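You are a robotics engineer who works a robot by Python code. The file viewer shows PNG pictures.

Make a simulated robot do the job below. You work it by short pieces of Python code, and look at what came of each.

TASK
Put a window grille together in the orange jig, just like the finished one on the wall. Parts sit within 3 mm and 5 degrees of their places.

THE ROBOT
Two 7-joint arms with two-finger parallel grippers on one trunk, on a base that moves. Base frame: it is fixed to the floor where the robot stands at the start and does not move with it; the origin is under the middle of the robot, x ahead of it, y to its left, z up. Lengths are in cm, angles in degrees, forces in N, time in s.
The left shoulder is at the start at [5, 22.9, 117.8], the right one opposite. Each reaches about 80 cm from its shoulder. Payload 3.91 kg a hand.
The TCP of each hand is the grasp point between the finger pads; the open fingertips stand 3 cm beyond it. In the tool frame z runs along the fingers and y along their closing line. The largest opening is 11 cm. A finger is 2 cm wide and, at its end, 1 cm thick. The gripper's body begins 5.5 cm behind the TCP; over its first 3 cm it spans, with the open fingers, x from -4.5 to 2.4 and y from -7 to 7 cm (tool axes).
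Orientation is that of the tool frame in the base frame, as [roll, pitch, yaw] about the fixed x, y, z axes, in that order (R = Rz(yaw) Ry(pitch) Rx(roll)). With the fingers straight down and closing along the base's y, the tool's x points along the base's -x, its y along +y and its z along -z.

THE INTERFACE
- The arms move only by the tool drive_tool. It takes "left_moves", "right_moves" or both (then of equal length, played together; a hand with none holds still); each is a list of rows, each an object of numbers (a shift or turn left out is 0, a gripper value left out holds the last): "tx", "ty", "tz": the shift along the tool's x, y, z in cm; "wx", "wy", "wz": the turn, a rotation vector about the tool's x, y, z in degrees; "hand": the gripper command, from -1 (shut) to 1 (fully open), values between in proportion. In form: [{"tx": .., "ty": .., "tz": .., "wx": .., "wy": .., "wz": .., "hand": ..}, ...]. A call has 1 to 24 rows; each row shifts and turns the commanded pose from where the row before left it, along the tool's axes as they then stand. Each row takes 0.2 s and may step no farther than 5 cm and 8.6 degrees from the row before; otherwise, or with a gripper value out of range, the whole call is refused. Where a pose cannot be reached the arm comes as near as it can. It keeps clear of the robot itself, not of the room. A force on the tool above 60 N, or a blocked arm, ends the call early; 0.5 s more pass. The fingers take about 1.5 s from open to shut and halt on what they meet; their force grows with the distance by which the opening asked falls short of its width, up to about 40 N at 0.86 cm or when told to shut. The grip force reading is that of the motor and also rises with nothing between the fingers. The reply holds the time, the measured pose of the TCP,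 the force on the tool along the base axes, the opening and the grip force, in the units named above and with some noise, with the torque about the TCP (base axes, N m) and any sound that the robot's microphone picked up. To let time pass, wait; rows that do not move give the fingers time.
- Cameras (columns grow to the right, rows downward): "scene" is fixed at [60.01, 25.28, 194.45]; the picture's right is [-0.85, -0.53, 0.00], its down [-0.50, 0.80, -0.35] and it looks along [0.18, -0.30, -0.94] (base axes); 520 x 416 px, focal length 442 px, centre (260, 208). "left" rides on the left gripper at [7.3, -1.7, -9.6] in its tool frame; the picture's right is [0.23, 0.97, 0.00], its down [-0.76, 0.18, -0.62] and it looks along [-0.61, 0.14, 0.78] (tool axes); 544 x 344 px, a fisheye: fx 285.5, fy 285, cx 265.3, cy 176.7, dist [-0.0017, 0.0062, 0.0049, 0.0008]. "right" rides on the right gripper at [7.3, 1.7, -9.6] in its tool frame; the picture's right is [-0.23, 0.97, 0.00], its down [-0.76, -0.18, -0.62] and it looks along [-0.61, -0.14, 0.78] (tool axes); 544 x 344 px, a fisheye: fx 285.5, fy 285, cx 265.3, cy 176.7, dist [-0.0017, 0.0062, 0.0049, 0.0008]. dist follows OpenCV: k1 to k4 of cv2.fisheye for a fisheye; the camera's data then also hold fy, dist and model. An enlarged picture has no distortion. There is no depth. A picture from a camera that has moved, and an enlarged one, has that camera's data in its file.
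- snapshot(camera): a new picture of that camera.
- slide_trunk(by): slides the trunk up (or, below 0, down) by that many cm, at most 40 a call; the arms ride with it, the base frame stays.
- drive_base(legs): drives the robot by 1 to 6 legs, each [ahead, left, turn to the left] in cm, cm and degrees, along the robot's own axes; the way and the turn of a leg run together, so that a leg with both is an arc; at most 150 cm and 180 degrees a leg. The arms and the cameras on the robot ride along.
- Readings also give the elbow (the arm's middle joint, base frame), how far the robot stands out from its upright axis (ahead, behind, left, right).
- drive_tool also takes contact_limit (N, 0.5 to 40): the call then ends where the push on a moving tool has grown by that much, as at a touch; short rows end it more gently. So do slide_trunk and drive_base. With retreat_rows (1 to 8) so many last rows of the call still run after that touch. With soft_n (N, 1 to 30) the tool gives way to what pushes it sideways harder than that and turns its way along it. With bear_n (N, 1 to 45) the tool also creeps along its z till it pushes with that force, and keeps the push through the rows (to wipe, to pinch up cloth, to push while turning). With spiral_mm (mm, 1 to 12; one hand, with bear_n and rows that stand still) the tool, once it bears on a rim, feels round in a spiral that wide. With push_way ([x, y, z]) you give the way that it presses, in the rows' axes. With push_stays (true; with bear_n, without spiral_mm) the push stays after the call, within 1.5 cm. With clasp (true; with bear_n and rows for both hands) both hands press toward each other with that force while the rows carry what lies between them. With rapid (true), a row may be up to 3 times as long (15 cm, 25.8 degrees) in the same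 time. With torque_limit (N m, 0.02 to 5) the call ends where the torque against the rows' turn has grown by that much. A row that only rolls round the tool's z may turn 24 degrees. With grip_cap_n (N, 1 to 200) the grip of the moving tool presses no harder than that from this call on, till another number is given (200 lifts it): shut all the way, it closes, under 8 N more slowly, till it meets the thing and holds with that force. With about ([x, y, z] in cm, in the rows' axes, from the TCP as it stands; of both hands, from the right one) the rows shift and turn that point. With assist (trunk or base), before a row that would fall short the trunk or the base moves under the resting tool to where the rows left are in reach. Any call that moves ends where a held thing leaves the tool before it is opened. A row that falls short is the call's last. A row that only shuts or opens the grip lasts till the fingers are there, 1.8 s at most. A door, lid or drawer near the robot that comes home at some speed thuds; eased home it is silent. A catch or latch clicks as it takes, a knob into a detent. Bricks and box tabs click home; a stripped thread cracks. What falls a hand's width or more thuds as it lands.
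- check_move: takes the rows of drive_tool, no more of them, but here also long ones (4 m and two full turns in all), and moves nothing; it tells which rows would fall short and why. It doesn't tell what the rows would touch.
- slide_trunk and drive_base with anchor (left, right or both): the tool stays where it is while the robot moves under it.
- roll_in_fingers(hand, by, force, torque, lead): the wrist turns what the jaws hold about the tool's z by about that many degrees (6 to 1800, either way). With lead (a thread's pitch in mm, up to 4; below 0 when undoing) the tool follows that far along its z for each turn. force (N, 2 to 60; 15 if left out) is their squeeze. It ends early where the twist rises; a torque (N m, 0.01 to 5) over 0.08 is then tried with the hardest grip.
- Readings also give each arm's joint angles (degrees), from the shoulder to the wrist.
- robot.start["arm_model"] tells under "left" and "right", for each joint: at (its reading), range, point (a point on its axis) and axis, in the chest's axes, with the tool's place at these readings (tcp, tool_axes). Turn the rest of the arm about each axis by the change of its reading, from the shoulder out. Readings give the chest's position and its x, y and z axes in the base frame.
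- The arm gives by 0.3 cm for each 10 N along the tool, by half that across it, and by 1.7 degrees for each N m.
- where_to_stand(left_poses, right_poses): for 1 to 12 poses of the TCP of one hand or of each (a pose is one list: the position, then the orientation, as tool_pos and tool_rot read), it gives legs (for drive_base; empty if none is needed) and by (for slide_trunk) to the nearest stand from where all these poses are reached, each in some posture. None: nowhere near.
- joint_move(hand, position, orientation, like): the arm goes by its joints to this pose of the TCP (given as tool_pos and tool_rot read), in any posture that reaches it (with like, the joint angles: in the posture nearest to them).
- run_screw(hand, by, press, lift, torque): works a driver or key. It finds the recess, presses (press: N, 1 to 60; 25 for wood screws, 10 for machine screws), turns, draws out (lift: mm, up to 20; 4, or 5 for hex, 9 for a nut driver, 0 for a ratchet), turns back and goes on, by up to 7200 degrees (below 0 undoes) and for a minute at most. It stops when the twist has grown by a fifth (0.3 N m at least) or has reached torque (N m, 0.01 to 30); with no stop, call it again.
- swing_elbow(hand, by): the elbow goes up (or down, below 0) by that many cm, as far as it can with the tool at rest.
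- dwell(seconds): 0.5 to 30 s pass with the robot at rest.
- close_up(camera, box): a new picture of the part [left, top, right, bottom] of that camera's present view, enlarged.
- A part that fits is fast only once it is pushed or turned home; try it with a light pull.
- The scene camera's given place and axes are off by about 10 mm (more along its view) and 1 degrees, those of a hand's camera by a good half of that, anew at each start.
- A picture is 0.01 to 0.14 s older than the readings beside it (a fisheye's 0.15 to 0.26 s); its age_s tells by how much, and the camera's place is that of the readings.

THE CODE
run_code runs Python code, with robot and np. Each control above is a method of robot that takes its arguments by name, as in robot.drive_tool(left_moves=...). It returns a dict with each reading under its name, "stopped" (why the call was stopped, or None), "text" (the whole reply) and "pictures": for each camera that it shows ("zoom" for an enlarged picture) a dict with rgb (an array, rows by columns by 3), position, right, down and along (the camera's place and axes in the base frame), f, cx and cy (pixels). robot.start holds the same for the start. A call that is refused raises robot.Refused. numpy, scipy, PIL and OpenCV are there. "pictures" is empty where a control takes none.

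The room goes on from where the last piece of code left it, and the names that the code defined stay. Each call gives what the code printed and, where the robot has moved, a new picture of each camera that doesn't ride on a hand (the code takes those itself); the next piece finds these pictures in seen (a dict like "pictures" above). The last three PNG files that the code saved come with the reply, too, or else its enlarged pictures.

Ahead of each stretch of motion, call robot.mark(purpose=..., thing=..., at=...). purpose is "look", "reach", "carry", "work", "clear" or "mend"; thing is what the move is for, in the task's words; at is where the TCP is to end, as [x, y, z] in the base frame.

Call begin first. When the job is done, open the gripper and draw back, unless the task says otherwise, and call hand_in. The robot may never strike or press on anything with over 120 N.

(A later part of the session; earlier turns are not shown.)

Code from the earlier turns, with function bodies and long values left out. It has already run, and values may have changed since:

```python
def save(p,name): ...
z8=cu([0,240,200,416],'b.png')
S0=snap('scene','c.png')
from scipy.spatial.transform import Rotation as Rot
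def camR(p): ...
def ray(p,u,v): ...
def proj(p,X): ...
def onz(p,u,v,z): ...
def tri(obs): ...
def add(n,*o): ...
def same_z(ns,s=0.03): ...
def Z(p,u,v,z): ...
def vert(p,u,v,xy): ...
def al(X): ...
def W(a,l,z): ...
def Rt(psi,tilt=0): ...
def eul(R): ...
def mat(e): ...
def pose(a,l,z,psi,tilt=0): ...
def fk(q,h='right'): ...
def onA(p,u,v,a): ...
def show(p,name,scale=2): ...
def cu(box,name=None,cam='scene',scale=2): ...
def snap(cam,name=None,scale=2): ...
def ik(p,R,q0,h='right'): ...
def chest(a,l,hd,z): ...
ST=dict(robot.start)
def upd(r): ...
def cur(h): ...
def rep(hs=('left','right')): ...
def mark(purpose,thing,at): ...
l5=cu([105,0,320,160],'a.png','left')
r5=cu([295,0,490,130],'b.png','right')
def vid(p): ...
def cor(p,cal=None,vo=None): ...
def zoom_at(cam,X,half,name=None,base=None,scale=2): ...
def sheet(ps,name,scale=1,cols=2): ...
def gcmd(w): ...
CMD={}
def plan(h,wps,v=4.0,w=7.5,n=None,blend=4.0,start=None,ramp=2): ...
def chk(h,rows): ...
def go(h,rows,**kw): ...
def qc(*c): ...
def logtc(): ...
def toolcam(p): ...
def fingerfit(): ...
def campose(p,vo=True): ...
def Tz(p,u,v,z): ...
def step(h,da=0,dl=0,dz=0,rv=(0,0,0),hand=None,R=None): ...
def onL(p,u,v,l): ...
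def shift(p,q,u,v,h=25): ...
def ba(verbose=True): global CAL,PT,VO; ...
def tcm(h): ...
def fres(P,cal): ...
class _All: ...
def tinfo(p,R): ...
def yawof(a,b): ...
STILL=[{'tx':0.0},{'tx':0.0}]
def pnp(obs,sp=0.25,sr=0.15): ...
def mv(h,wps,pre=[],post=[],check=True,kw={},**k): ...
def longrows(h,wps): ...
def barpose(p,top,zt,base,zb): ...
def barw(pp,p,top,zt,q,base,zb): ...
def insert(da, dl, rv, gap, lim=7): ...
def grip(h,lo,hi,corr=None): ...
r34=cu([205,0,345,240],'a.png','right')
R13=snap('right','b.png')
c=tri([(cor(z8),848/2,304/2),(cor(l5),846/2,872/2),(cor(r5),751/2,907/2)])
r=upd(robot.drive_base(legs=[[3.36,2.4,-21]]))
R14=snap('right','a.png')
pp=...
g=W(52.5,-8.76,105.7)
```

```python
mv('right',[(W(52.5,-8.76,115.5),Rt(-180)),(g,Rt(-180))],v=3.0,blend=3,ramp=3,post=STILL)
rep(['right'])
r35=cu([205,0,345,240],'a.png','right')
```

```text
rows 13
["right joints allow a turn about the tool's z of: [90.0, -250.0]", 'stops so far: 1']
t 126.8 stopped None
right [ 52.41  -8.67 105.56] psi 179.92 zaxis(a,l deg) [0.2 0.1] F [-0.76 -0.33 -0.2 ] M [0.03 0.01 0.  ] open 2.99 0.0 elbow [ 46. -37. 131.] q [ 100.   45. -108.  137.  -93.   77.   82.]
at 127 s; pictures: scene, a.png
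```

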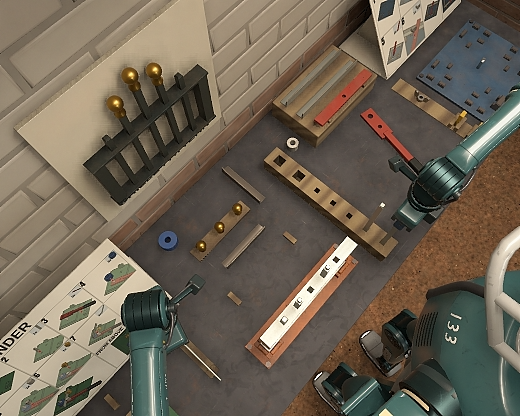

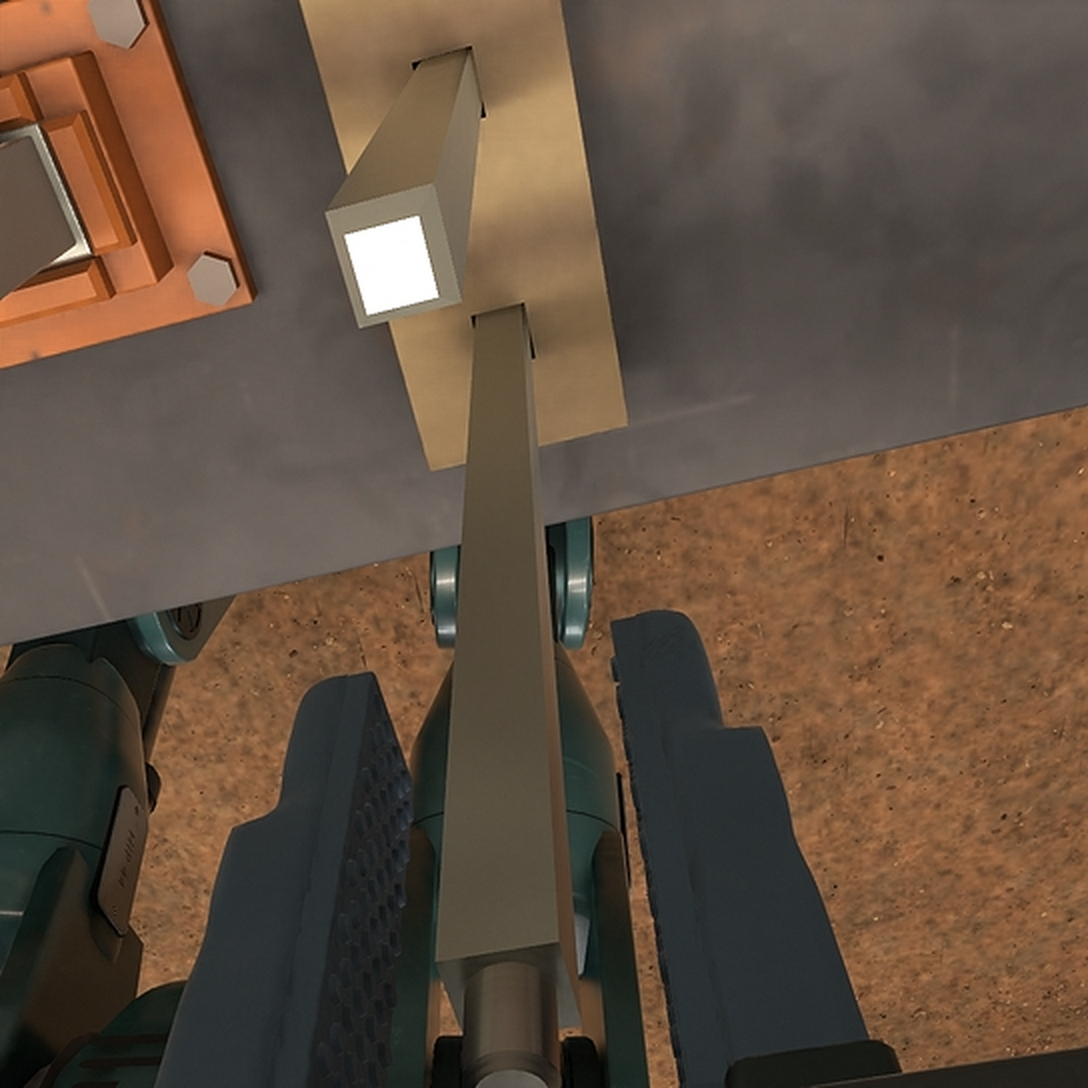

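```python
barpose(r35,[(435,962),(558,941)],-2.1,[(477,315),(520,305)],20.8)
grip('right',1.0,1.3)
mark('carry','long bar',W(58.07,16.2,106.1))
mv('right',[(W(52.5,-8.76,120),Rt(-180)),(W(53,15.5,127.6),Rt(-180)),(W(58.07,16.2,127.4),Rt(-180)),(W(58.07,16.2,125.2),Rt(-180))],v=3.2,blend=[7,3,1.5],ramp=3,post=STILL); rep(['right'])
R15=snap('right','a.png'); r36=cu([205,0,345,240],'b.png','right'); r37=cu([215,0,315,100],'c.png','right')
```

```text
top [-0.   -0.01 -2.1 ] 1.18 base [-0.06  0.07 20.8 ] 1.11
["right joints allow a turn about the tool's z of: [90.0, -250.0]", 'stops so far: 1']
t 127.6 stopped None
right [ 52.44  -8.68 105.71] psi 179.92 zaxis(a,l deg) [ 0.3 -0. ] F [ 0.21 -0.07  1.2 ] M [-0.04 -0.01 -0.06] open 1.19 39.5 elbow [ 46. -37. 131.] q [ 101.   44. -108.  137.  -93.   77.   82.]
rows 19
["right joints allow a turn about the tool's z of: [110.0, -260.0]", 'stops so far: 1']
t 131.5 stopped None
right [ 58.08  16.29 125.22] psi 179.92 zaxis(a,l deg) [0.2 0.1] F [-0.28 -0.76 -2.7 ] M [-0.01  0.01  0.  ] open 1.19 39.9 elbow [ 53. -14. 144.] q [122.  -4. -89.  89. -59.  89.  84.]
at 132 s; pictures: scene, a.png, b.png, c.png
```

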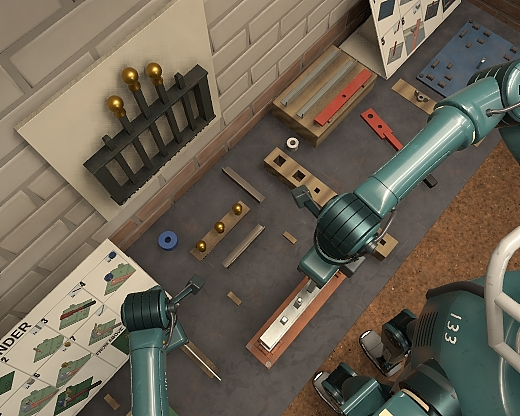

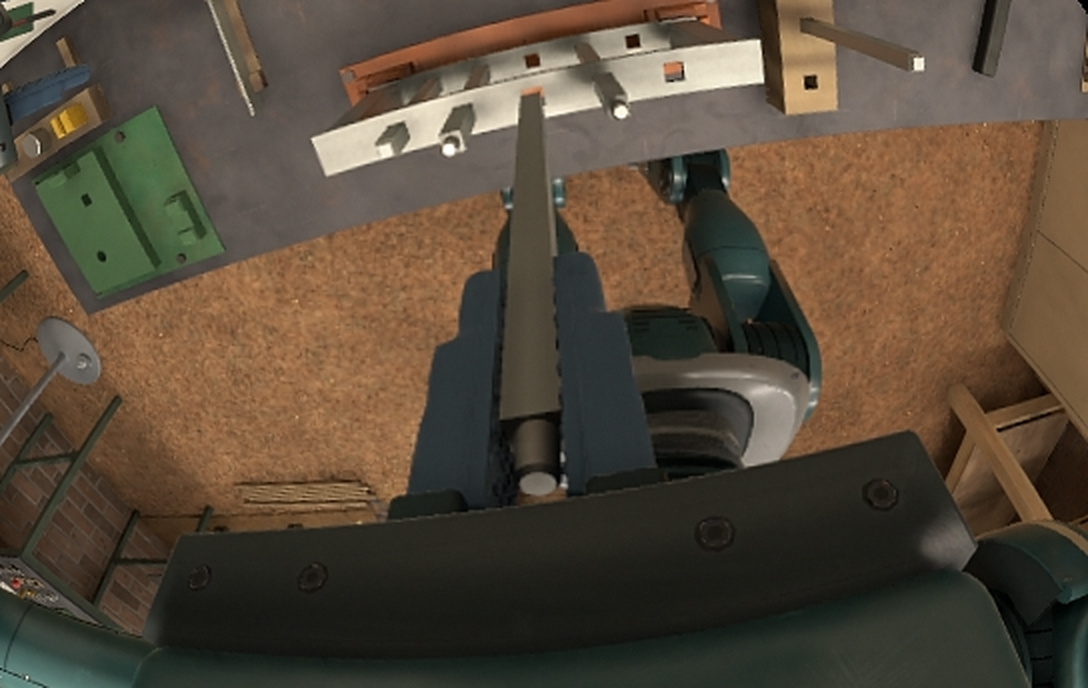

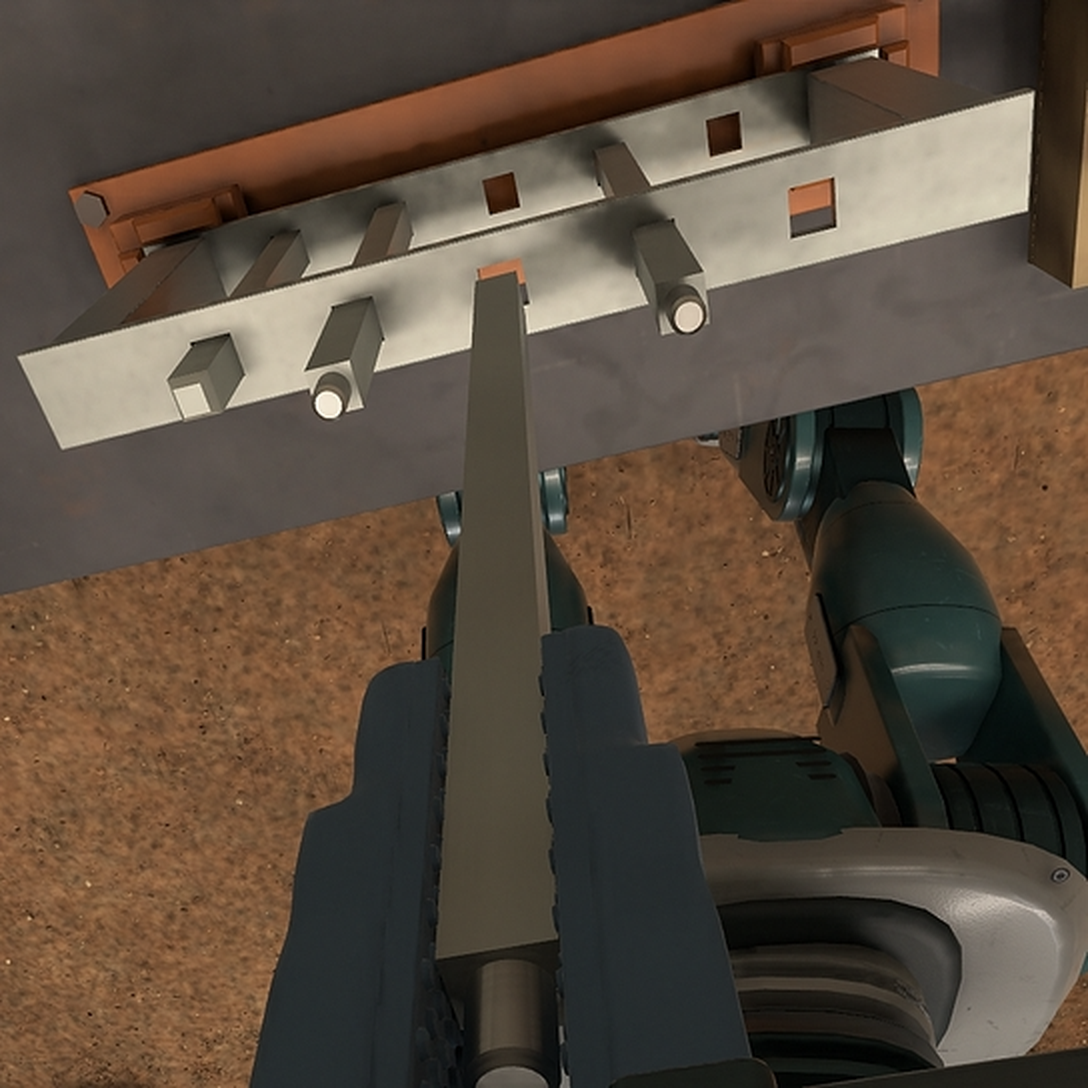

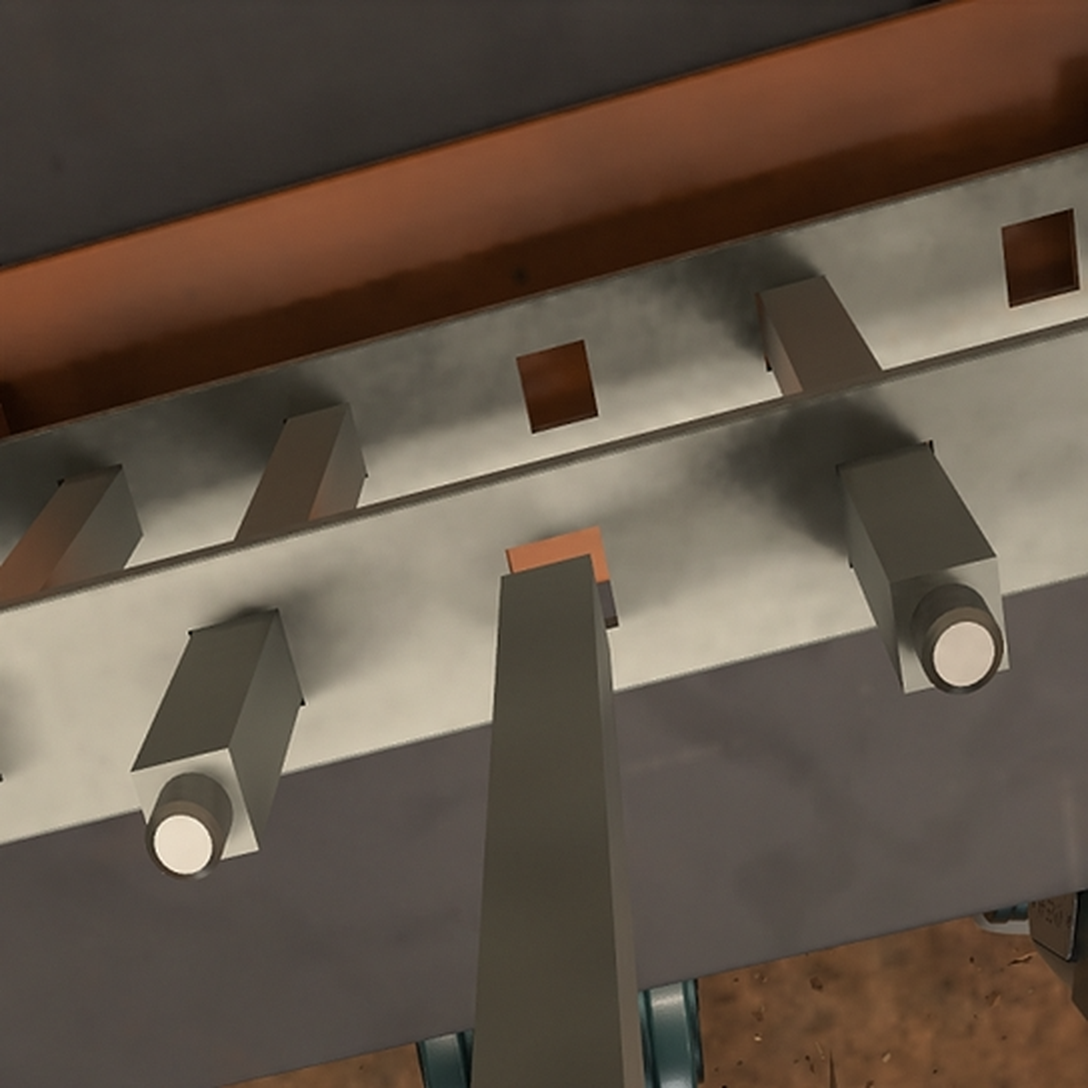

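```python
PT['Tfr'],PT['Tnr'],PT['Tnl'],PT['Tfl']=W(59.5,1.21,98.9),W(56.59,1.18,98.9),W(56.58,31.18,98.9),W(59.52,31.17,98.9)
pp=pnp([(r37,'s_h3',*qc((516,357),(583,339),(598,416),(532,433))),(r37,'s_h1',*qc((1001,228),(1073,209),(1079,289),(1009,307))),(r36,'T1',812,207),(r36,'b_fl',90,210),(R15,'b_fr',710,9),(R15,'bar2',919,64),(r36,'Tfr',1034,93),(r36,'Tnr',1029,212),(r36,'Tnl',61,449),(r36,'Tfl',17,358)],sr=0.3)
T,B,lean=barw(pp,r36,[(435,961),(558,939)],-2.05,r37,[(501,577),(590,555)],24.95)
Hh=(al(Z(r37,505,550,98.9))+al(Z(r37,619,627,98.9)))/2; print('hole',Hh)
print('medium tops',al(vert(r37,183,844,W(58.05,20.72,0))[0]),al(Z(r37,183,844,106.35)),al(Z(r37,963,654,106.35)))
rv=np.array([-lean[1],lean[0],0])*(np.abs(lean).max()>0.25)*0.7
d=Hh-B; d[0]-=0.02; d[:2]+=np.radians([rv[1],-rv[0]])*25; print(d,rv); assert np.hypot(*d[:2])<0.3 and np.abs(lean).max()<0.5
insert(d[0],d[1],rv,B[2]-0.4-98.9)
CMD['right']=(pp[0]+W(d[0],d[1],0),Rt(-180))
r38=cu([205,0,345,240],'a.png','right'); R16=snap('right','b.png')
```

```text
pnp [-0.11 -0.23 -0.15 -0.02  0.08 -0.01] res [ 0.1  0.8  0.   0.2  0.   0.3  0.   0.5  1.2 15.2  0.2  0.8  0.1  0.1
  0.2  0.8  0.   0.3  0.   1.2]
TCP pos [ 58.22  16.21 125.25] psi -179.98 tilt [0.1  0.11]
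tool [-0.03 -0.01 -2.05] [-0.17 -0.02 24.95] 1.19 world [ 58.18  16.22 127.3 ] [ 58.09  16.28 100.3 ] lean [-0.2   0.13]
hole [58.06 16.19 98.9 ]
medium tops [ 58.05  20.72 106.29] [ 58.07  20.7  106.35] [ 58.07  11.7  106.35]
[-0.05 -0.09 -1.4 ] [-0. -0.  0.]
["right joints allow a turn about the tool's z of: [90.0, -260.0]", 'stops so far: 1', "stopped in row 15 (right hand): the force on the tool changed by as much as was asked; the commanded pose now lies on the row's line, as far along as the tool got"]
t 140.6 stopped stopped in row 15 (right hand): the force on the tool changed by as much as was asked; the commanded pose now lies on the row's line, as far along as the tool got
right [ 58.1   16.15 106.25] psi 179.92 zaxis(a,l deg) [ 0.1 -0. ] F [ 0.57  0.81 -2.3 ] M [ 0.07  0.   -0.04] open 1.19 40.0 elbow [ 57. -12. 135.] q [ 106.   -8. -107.   98.  -76.   69.   91.]
sank 18.97 expected 19.2
at 141 s; pictures: scene, a.png, b.png
```

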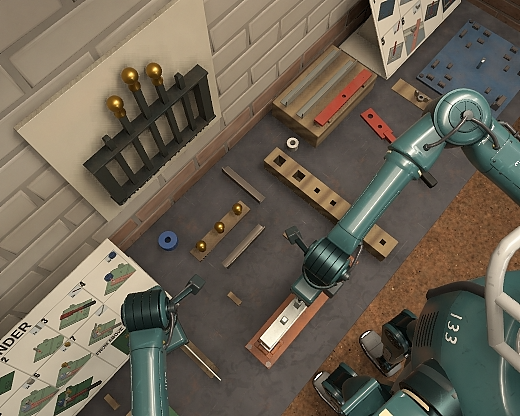

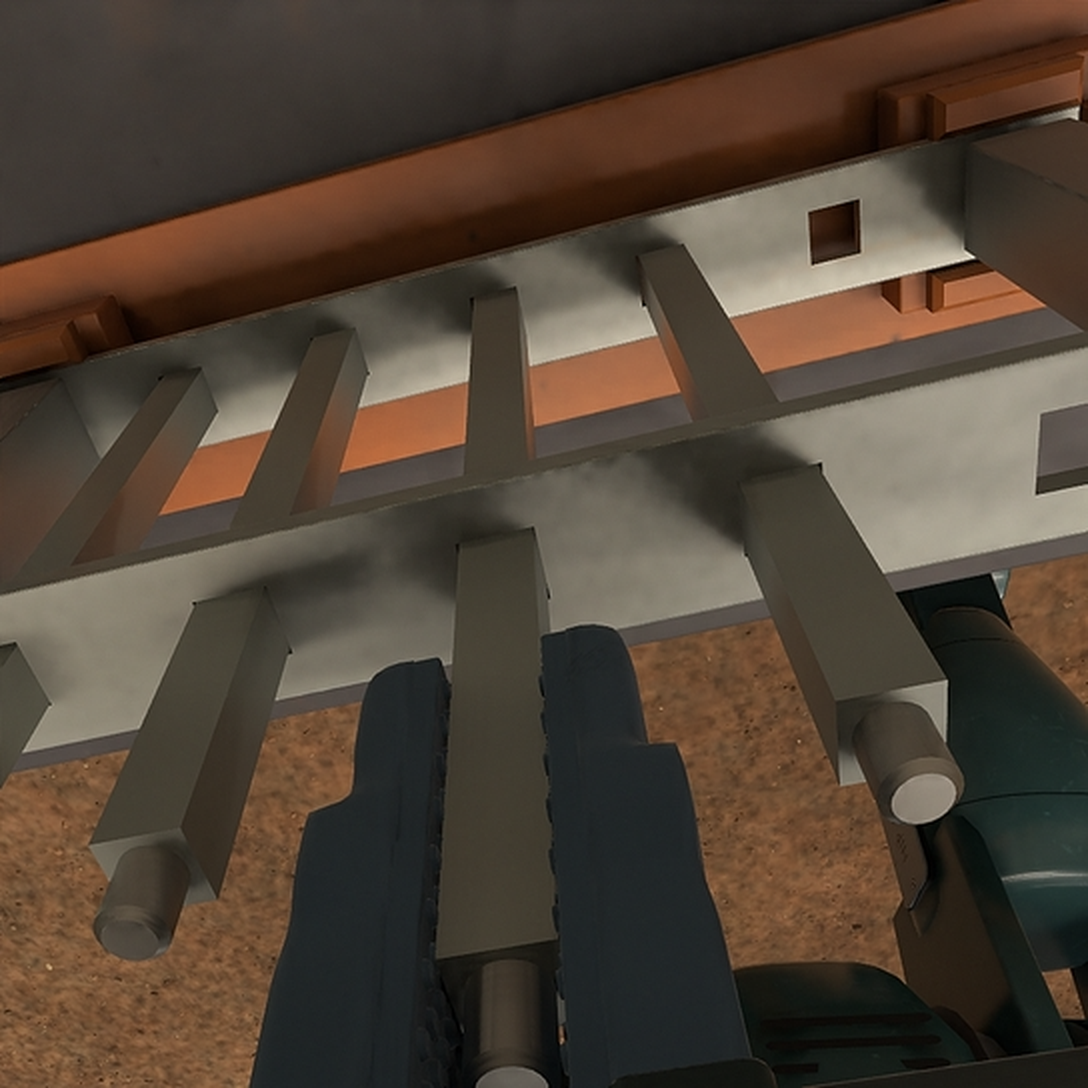

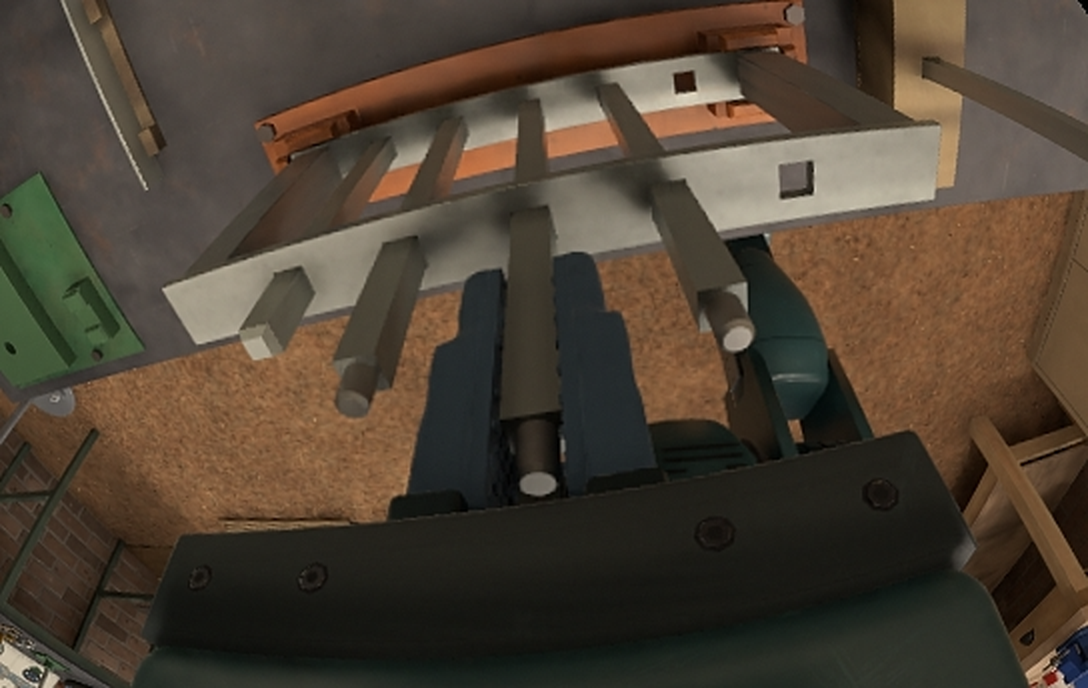

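```python
pp=pnp([(r38,'s_h1',834,232),(R16,'T1',797,180),(R16,'b_fl',266,132),(R16,'b_fr',795,14),(R16,'Tfr',940,126),(R16,'Tnr',935,200),(R16,'Tnl',194,344),(R16,'Tfl',163,288)],sr=0.3)
for n,a,b in (('pin4',(r37,183,844),(r38,130,937)),('pin2',(r37,963,654),(r38,923,798))):
    PT[n]=tri([(cor(a[0]),a[1]/2,a[2]/2),(cor(b[0]),b[1]/2,b[2]/2)])[0]; print(n,al(PT[n]))
CMD['right']=(W(58.14,16.14,106.2),Rt(-180))
mark('clear','long bar',W(58.14,16.14,114))
go('right',[{'hand':gcmd(2.7)}])
g=W(57.96,-8.73,102.25)
mark('reach','short bar',g)
mv('right',[(W(58.14,16.14,117),Rt(-180)),(W(57.96,-8.73,112),Rt(-180)),(g,Rt(-180))],v=3.6,blend=[4,4.5],ramp=3,post=STILL)
rep(['right'])
r39=cu([205,0,345,240],'a.png','right')
```

```text
pnp [-0.13 -0.27 -0.13 -0.12  0.15 -0.08] res [0.4 0.2 0.9 0.9 1.2 1.7 1.4 1.  0.9 0.6 1.2 0.6 2.7 0.  1.4 0.1]
TCP pos [ 58.18  16.15 106.26] psi -179.93 tilt [-0.14 -0.01]
pin4 [ 58.09  20.69 106.41]
pin2 [ 58.1   11.71 106.45]
["right joints allow a turn about the tool's z of: [90.0, -260.0]", 'stops so far: 1']
rows 17
["right joints allow a turn about the tool's z of: [90.0, -240.0]", 'stops so far: 1']
t 144.6 stopped None
right [ 57.78  -8.72 102.15] psi -179.98 zaxis(a,l deg) [-0.3  0.2] F [0.38 0.16 0.9 ] M [ 0.   -0.01  0.  ] open 2.67 0.1 elbow [ 48. -35. 132.] q [ 102.   38. -117.  124.  -93.   69.   75.]
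at 145 s; pictures: scene, a.png
```

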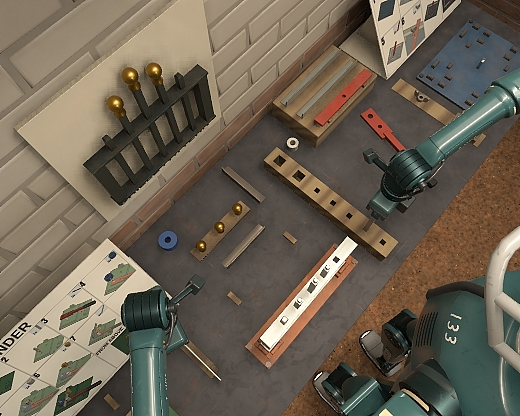

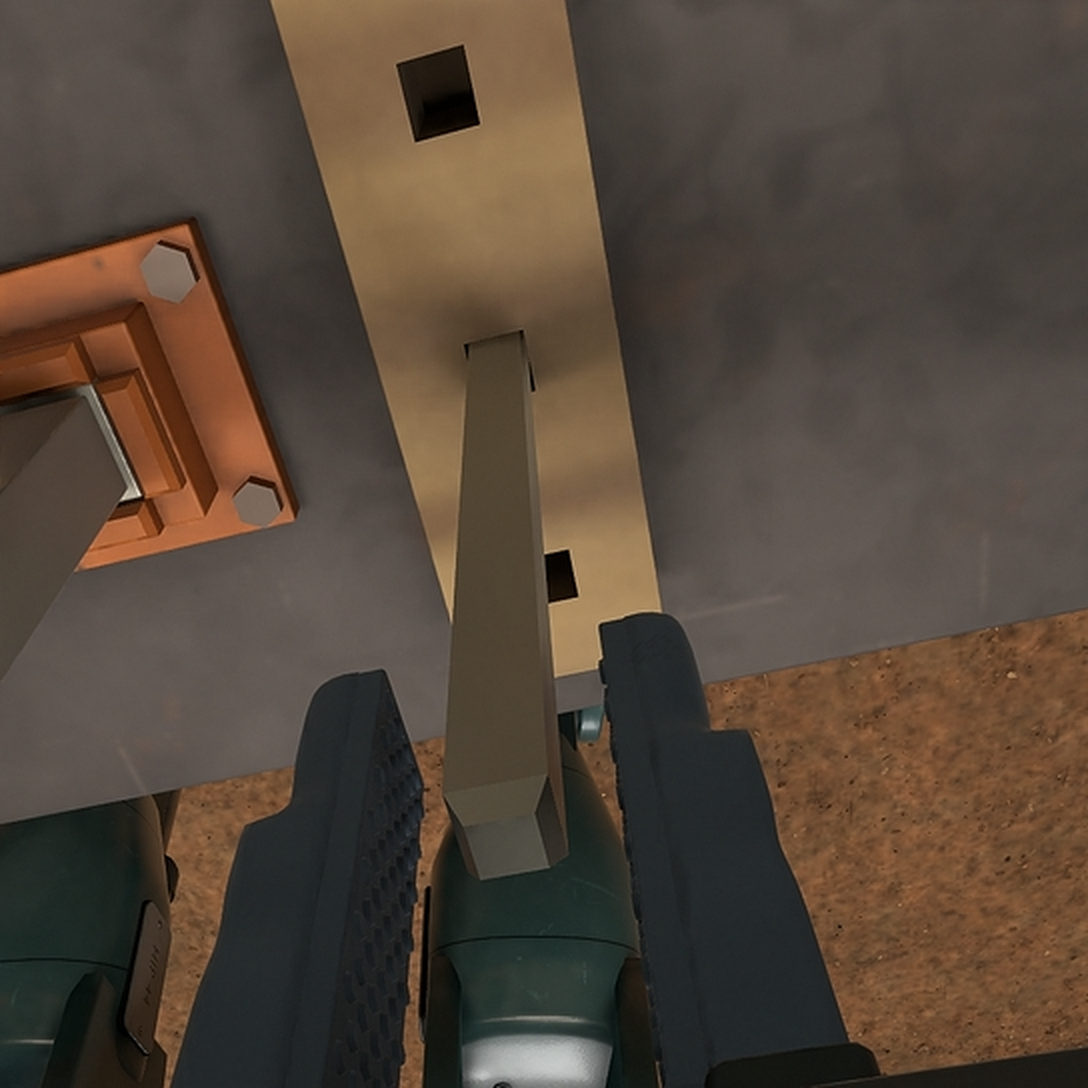

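```python
barpose(r39,[(444,795),(546,775)],0.35,[(469,344),(519,332)],17.4)
grip('right',1.0,1.3)
mark('carry','short bar',W(57.95,7.2,102.7))
mv('right',[(W(57.96,-8.73,123.4),Rt(-180)),(W(57.97,7.2,123.6),Rt(-180)),(W(57.97,7.2,121.7),Rt(-180))],v=3.2,blend=[6.5,1.5],ramp=3,post=STILL); rep(['right'])
R17=snap('right','a.png'); r40=cu([205,0,345,240],'b.png','right'); r41=cu([215,0,315,100],'c.png','right')
```

```text
top [0.13 0.01 0.35] 1.15 base [ 0.2   0.02 17.4 ] 1.17
["right joints allow a turn about the tool's z of: [90.0, -240.0]", 'stops so far: 1']
t 145.4 stopped None
right [ 57.78  -8.73 102.18] psi 179.92 zaxis(a,l deg) [-0.3  0.1] F [-0.2  -0.64  0.2 ] M [-0.01 -0.01 -0.01] open 1.15 39.9 elbow [ 48. -35. 132.] q [ 102.   38. -117.  124.  -93.   69.   75.]
rows 17
["right joints allow a turn about the tool's z of: [130.0, -260.0]", 'stops so far: 1']
t 148.9 stopped None
right [ 57.74   7.17 121.77] psi -179.98 zaxis(a,l deg) [-0.3  0.1] F [-0.39 -0.07 -3.4 ] M [ 0.    0.   -0.01] open 1.15 39.7 elbow [ 52. -22. 144.] q [122.  12. -96. 107. -59.  82.  82.]
at 149 s; pictures: scene, a.png, b.png, c.png
```

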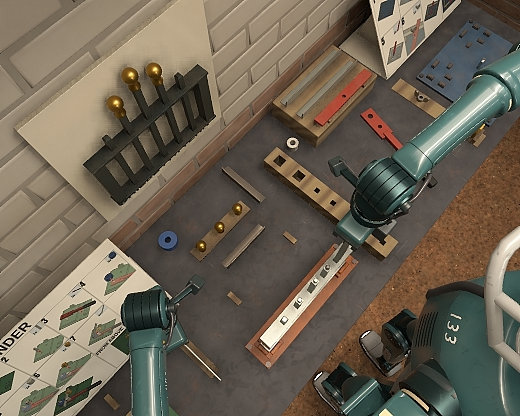

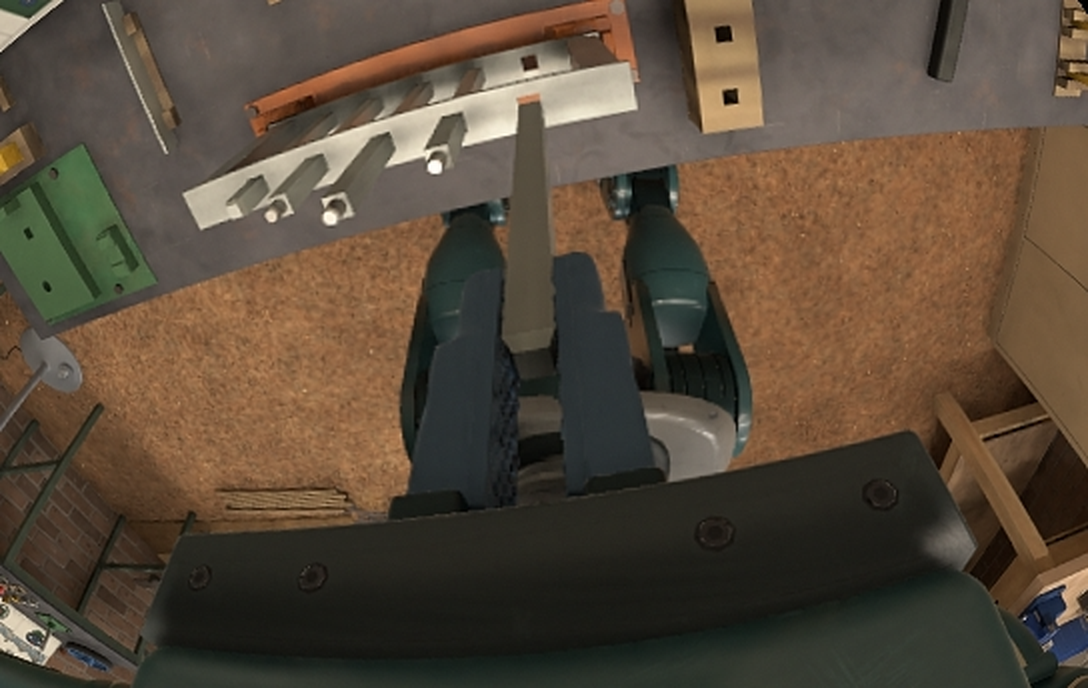

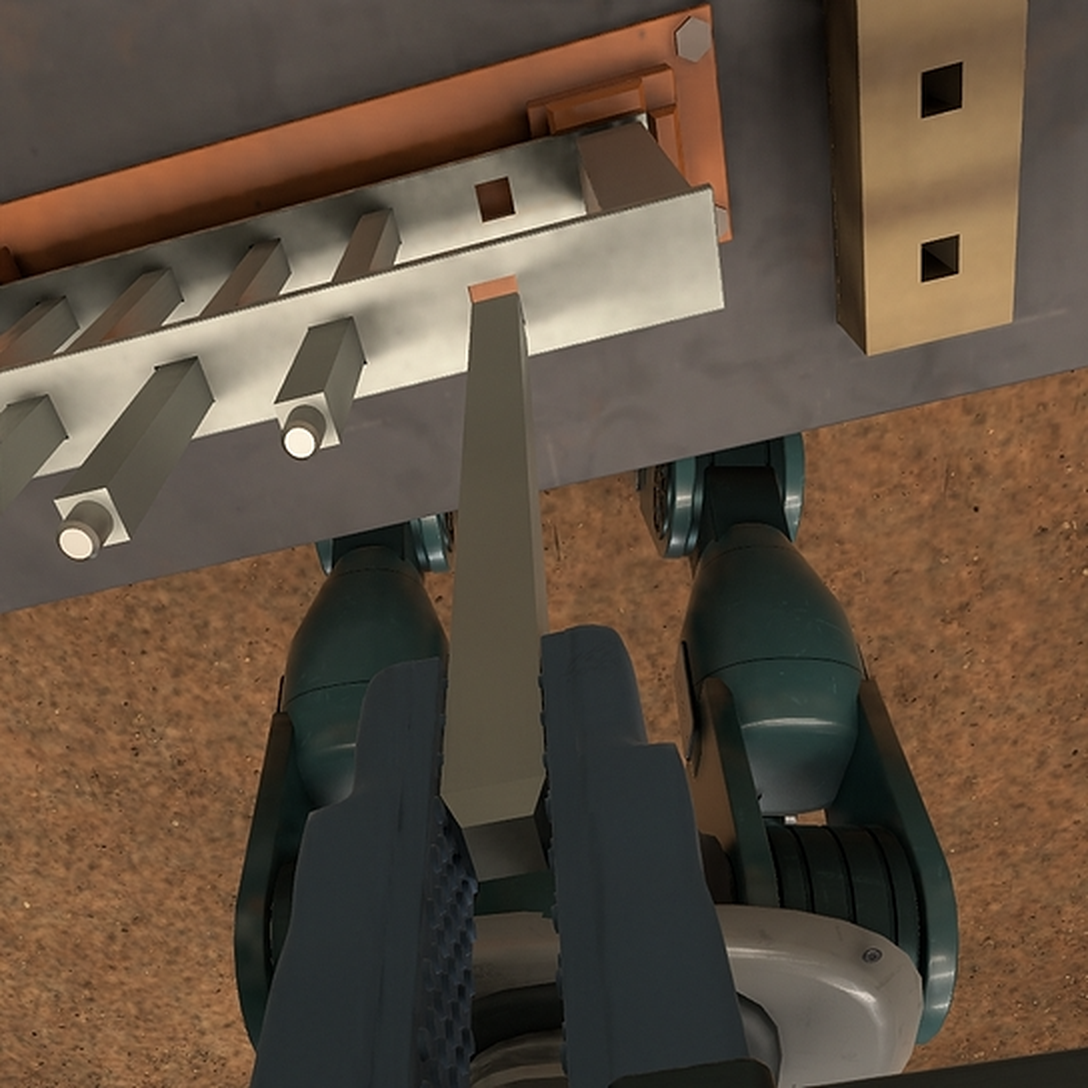

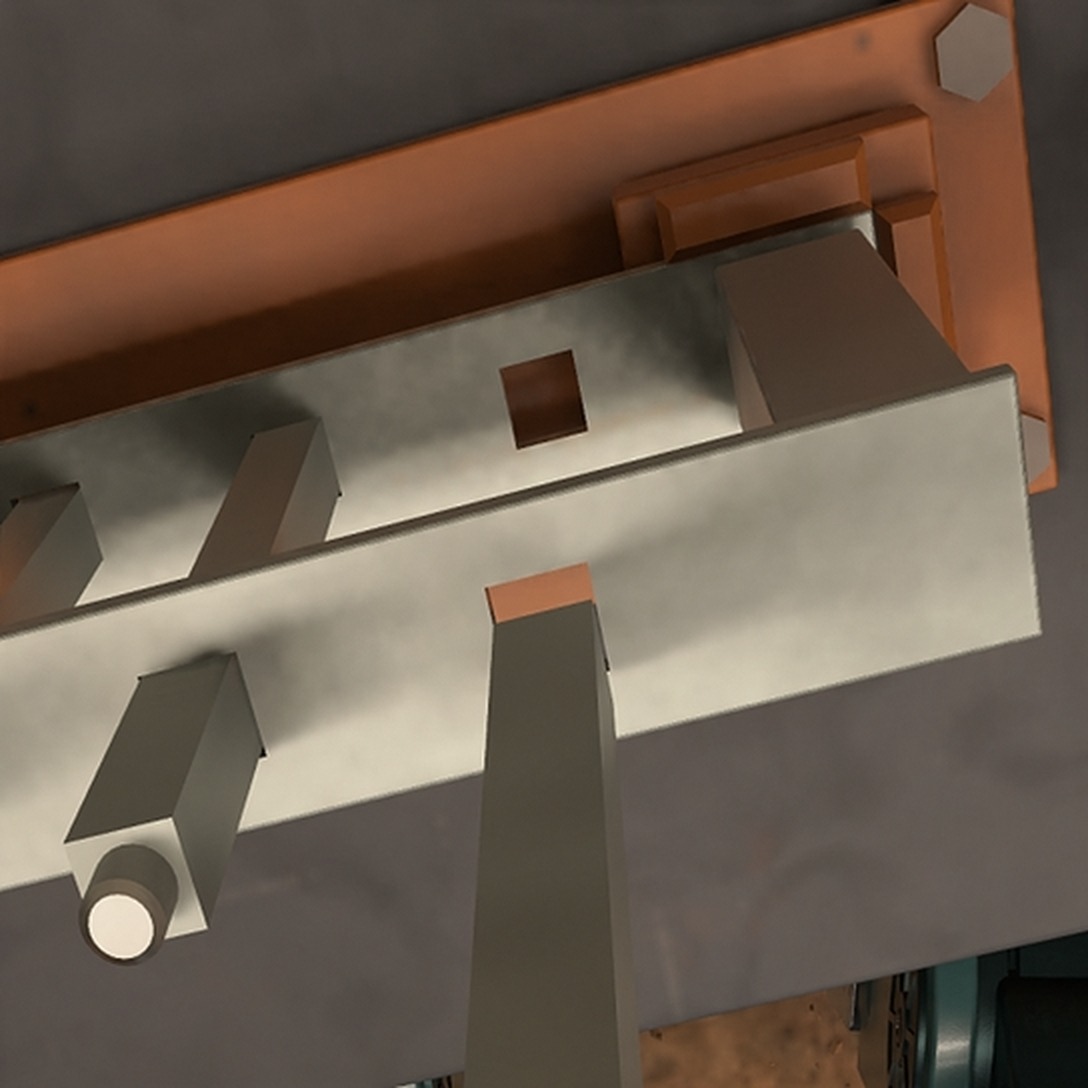

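```python
pp=pnp([(r41,'s_h1',*qc((499,368),(571,349),(587,431),(517,449))),(r41,'b_fr',973,53),(r40,'k_nl',869,355),(r40,'k_nr',1013,322),(r41,'Tfr',1017,377),(r41,'Tnr',1040,633),(R17,'Tnl',200,230),(R17,'Tfl',183,195),(r41,'pin2',121,926)],sr=0.3)
T,B,lean=barw(pp,r40,[(441,796),(543,776)],0.35,r41,[(494,624),(591,601)],21.5)
Hh=(al(Z(r41,484,588,98.9))+al(Z(r41,610,669,98.9)))/2; print('hole',Hh)
PT['pin3']=vert(r40,76,544,W(58.08,16.2,0))[0]; print('long top',al(PT['pin3']))
rv=np.array([-lean[1],lean[0],0])*(np.abs(lean).max()>0.25)*0.6
d=Hh-B; d[0]-=0.03; d[:2]+=np.radians([rv[1],-rv[0]])*21.5; print(d,rv); assert np.hypot(*d[:2])<0.3 and np.abs(lean).max()<0.6
insert(d[0],d[1],rv,B[2]-0.4-98.9)
CMD['right']=(pp[0]+W(d[0],d[1],0),Rt(-180))
r42=cu([205,0,345,240],'a.png','right'); R18=snap('right','b.png')
```

```text
pnp [-0.1  -0.22 -0.02 -0.01  0.04  0.2 ] res [0.4 0.3 1.3 0.  1.5 0.5 0.5 0.8 1.5 0.5 2.1 0.2 0.7 0.5 0.7 0.7 0.2 0.1]
TCP pos [ 57.91   7.14 121.77] psi 179.86 tilt [-0.01 -0.04]
tool [ 0.12 -0.02  0.35] [ 0.08 -0.   21.5 ] 1.18 world [ 58.03   7.16 121.42] [ 57.99   7.13 100.27] lean [-0.11 -0.09]
hole [58.07  7.18 98.9 ]
long top [ 58.08  16.2  109.41]
[ 0.05  0.05 -1.37] [ 0. -0.  0.]
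["right joints allow a turn about the tool's z of: [80.0, -260.0]", 'stops so far: 1', "stopped in row 14 (right hand): the force on the tool changed by as much as was asked; the commanded pose now lies on the row's line, as far along as the tool got"]
t 157.9 stopped stopped in row 14 (right hand): the force on the tool changed by as much as was asked; the commanded pose now lies on the row's line, as far along as the tool got
right [ 57.81   7.23 102.77] psi 179.92 zaxis(a,l deg) [-0.3  0.1] F [ 0.54  0.4  -2.6 ] M [ 0.03  0.02 -0.06] open 1.15 39.9 elbow [ 56. -20. 135.] q [ 106.    5. -115.  111.  -83.   63.   90.]
sank 19.0 expected 19.17
at 158 s; pictures: scene, a.png, b.png
```

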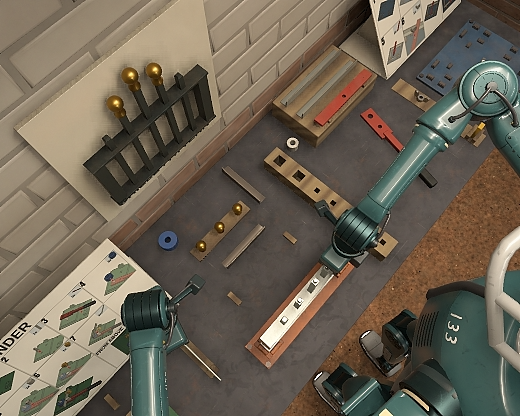

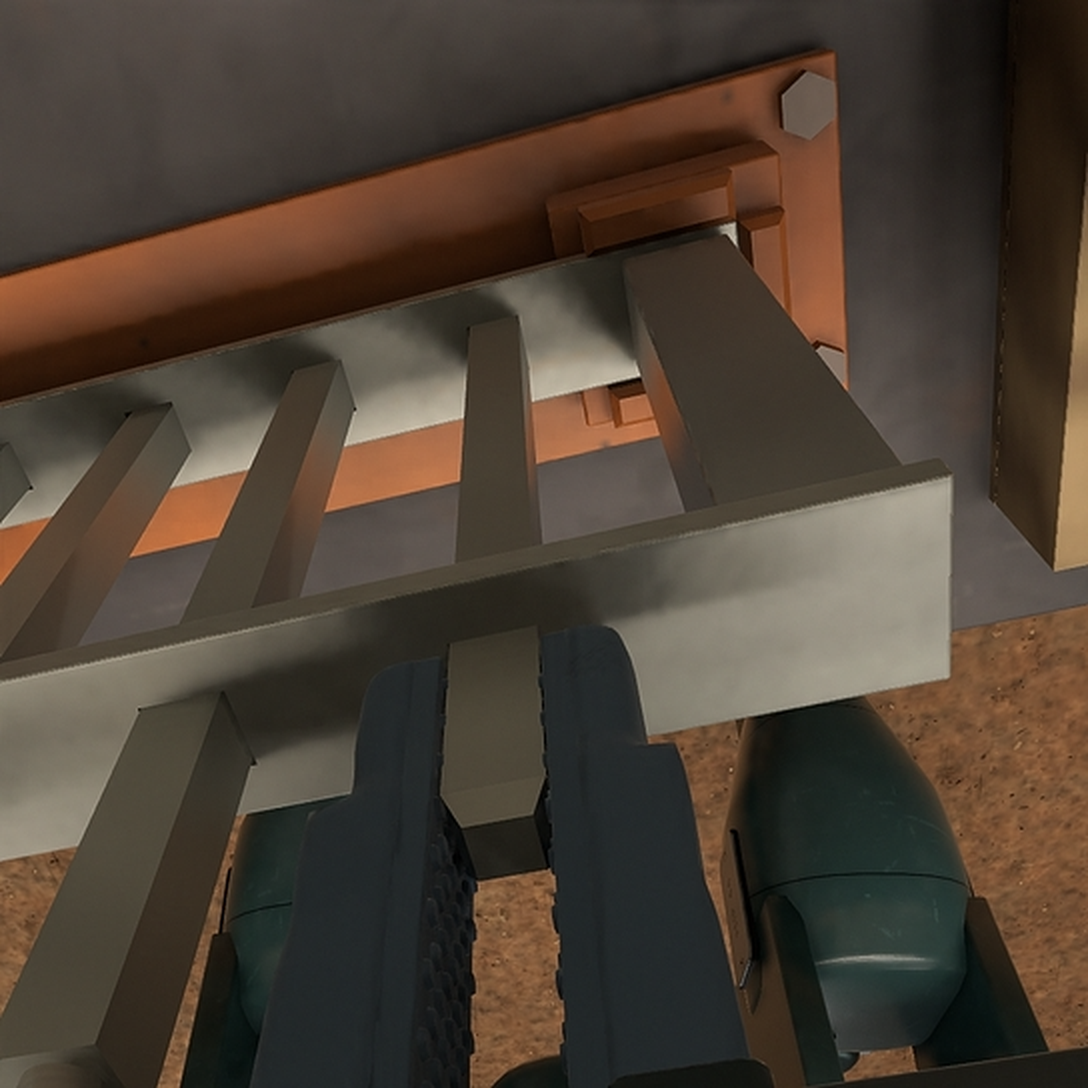

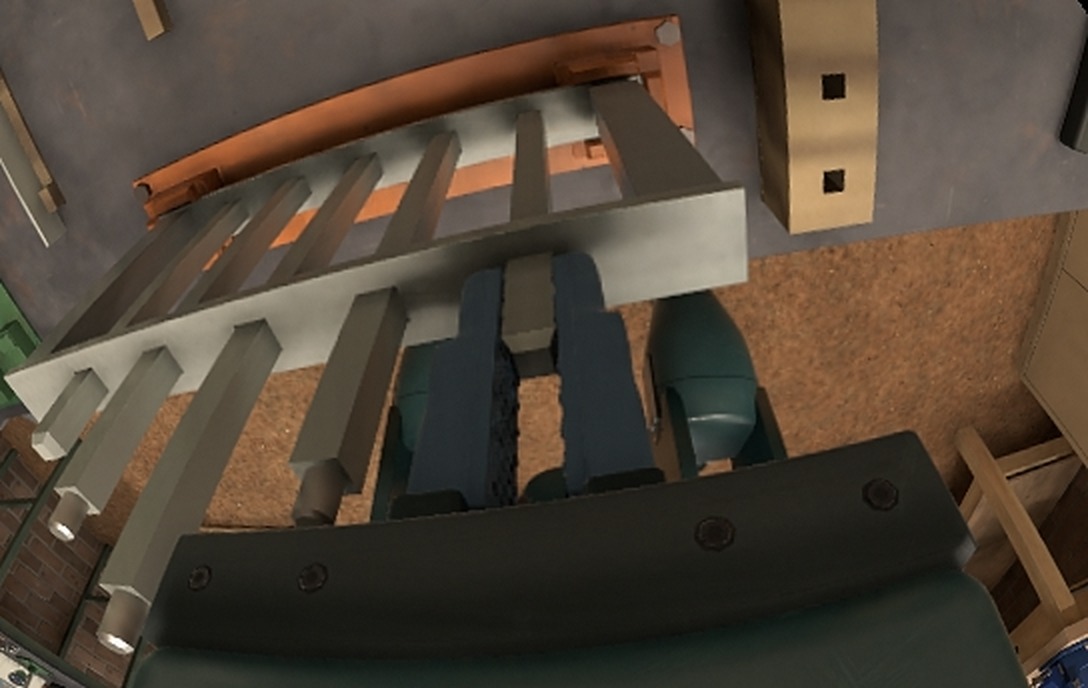

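```python
CMD['right'][0][2]=102.77
park=W(56,-22,120)
mark('clear','short bar',park)
p=CMD['right'][0]
mv('right',[(p+[0,0,9],Rt(-180)),(park,Rt(-180))],pre=[{'hand':gcmd(2.4)}],v=4,blend=4,ramp=2); rep()
CMD['left']=cur('left')
for dz in(0,6,10,13):
    print(dz,end=' '); chk('left',longrows('left',[(W(a,l,z+dz),Rt(90)) for a,l,z in [(87.46,23.26,92),(87.46,23.26,84.85),(80,20.7,114),(58.08,20.7,114),(58.08,20.7,109),(58.08,16.2,118),(80,10,112),(87.46,9.24,92),(87.46,9.24,84.85)]]))
za=cu([245,225,375,365],'a.png')
```

```text
rows 13
["right joints allow a turn about the tool's z of: [130.0, -220.0]", 'stops so far: 1']
t 161.2 stopped None
left [ 73.65  41.28 107.99] psi 71.12 zaxis(a,l deg) [ 0.03 -0.22] F [ 0.41 -0.03  0.1 ] M [0.01 0.04 0.  ] open 5.01 0.0 elbow [ 49.  59. 129.] q [ 101.   74. -104.  105.  -88.   86.  -69.]
right [ 55.78 -21.91 120.  ] psi 179.92 zaxis(a,l deg) [0.2 0.1] F [0.26 0.25 0.  ] M [ 0.01 -0.02  0.02] open 2.37 0.0 elbow [ 34. -42. 136.] q [ 128.   65. -110.  124.  -69.   94.   47.]
0 9 left hand would fall short: row 9 (row 9: the arm is stretched; short by 3.6 cm and 0.0 degrees; the last pose is in reach with the trunk moved by -5.0 cm; with assist the robot looks for a place from which the rows are in reach)
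6 9 every row is in reach
10 9 every row is in reach
13 9 every row is in reach
at 161 s; pictures: scene, a.png
```

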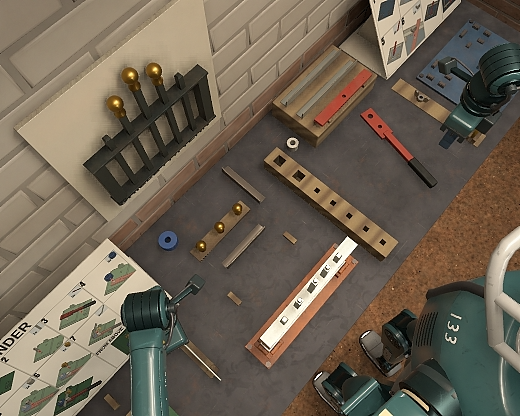

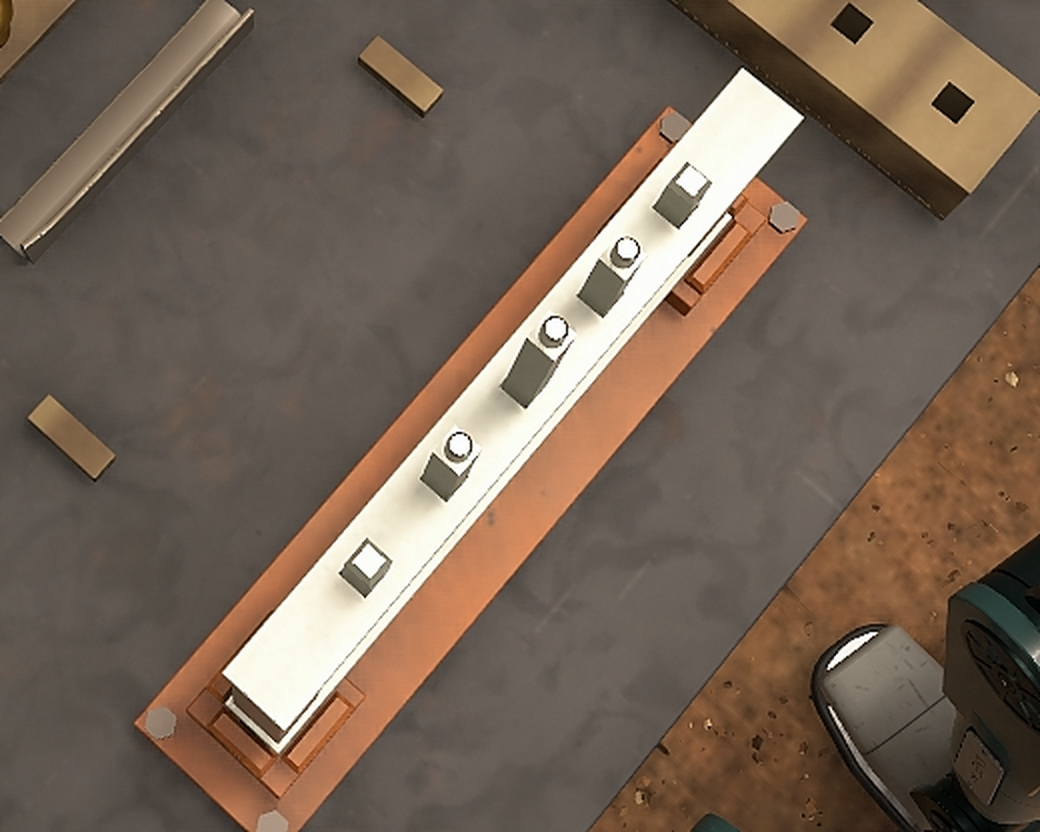

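```python
for uv,z in (((691,180),102.75),((626,249),106.38),((555,328),109.4),((459,444),106.38),((368,560),102.75)): print(al(Z(za,*uv,z)))
mark('reach','finial',W(87.46,23.26,84.85))
r=upd(robot.slide_trunk(by=-9)); rep(); assert not r['stopped']
CMD['left']=cur('left')
mv('left',[(W(87.46,23.26,94),Rt(90),4.6),(W(87.46,23.26,89.5),Rt(90),4.6)],v=3.4,blend=3,ramp=3,post=STILL); rep(['left'])
L5=snap('left','a.png'); l10=cu([190,0,350,220],'b.png','left')
```

```text
[ 58.09   7.22 102.75]
[ 58.09  11.78 106.38]
[ 58.04  16.24 109.4 ]
[ 58.09  20.74 106.38]
[ 58.03  25.24 102.75]
t 162.9 stopped None
left [73.47 41.18 99.09] psi 71.12 zaxis(a,l deg) [ 0.03 -0.22] F [-0.3   0.56  0.3 ] M [-0.01 -0.   -0.01] open 5.01 0.0 elbow [ 49.  59. 120.] q [ 102.   74. -105.  105.  -88.   86.  -69.]
right [ 55.91 -21.93 111.12] psi 179.82 zaxis(a,l deg) [0.2 0.1] F [ 0.21 -0.07  0.3 ] M [ 0.01 -0.02 -0.03] open 2.37 0.1 elbow [ 34. -42. 127.] q [ 128.   65. -110.  123.  -69.   94.   47.]
rows 13
["left joints allow a turn about the tool's z of: [120.0, -220.0]", 'stops so far: 1']
t 165.5 stopped None
left [87.67 23.31 89.5 ] psi 90.02 zaxis(a,l deg) [0. 0.] F [ 0.92 -0.05  0.  ] M [-0.01  0.02 -0.01] open 4.59 0.2 elbow [ 64.  40. 116.] q [  87.   29. -105.   59.  -84.   74.  -50.]
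at 166 s; pictures: scene, a.png, b.png
```

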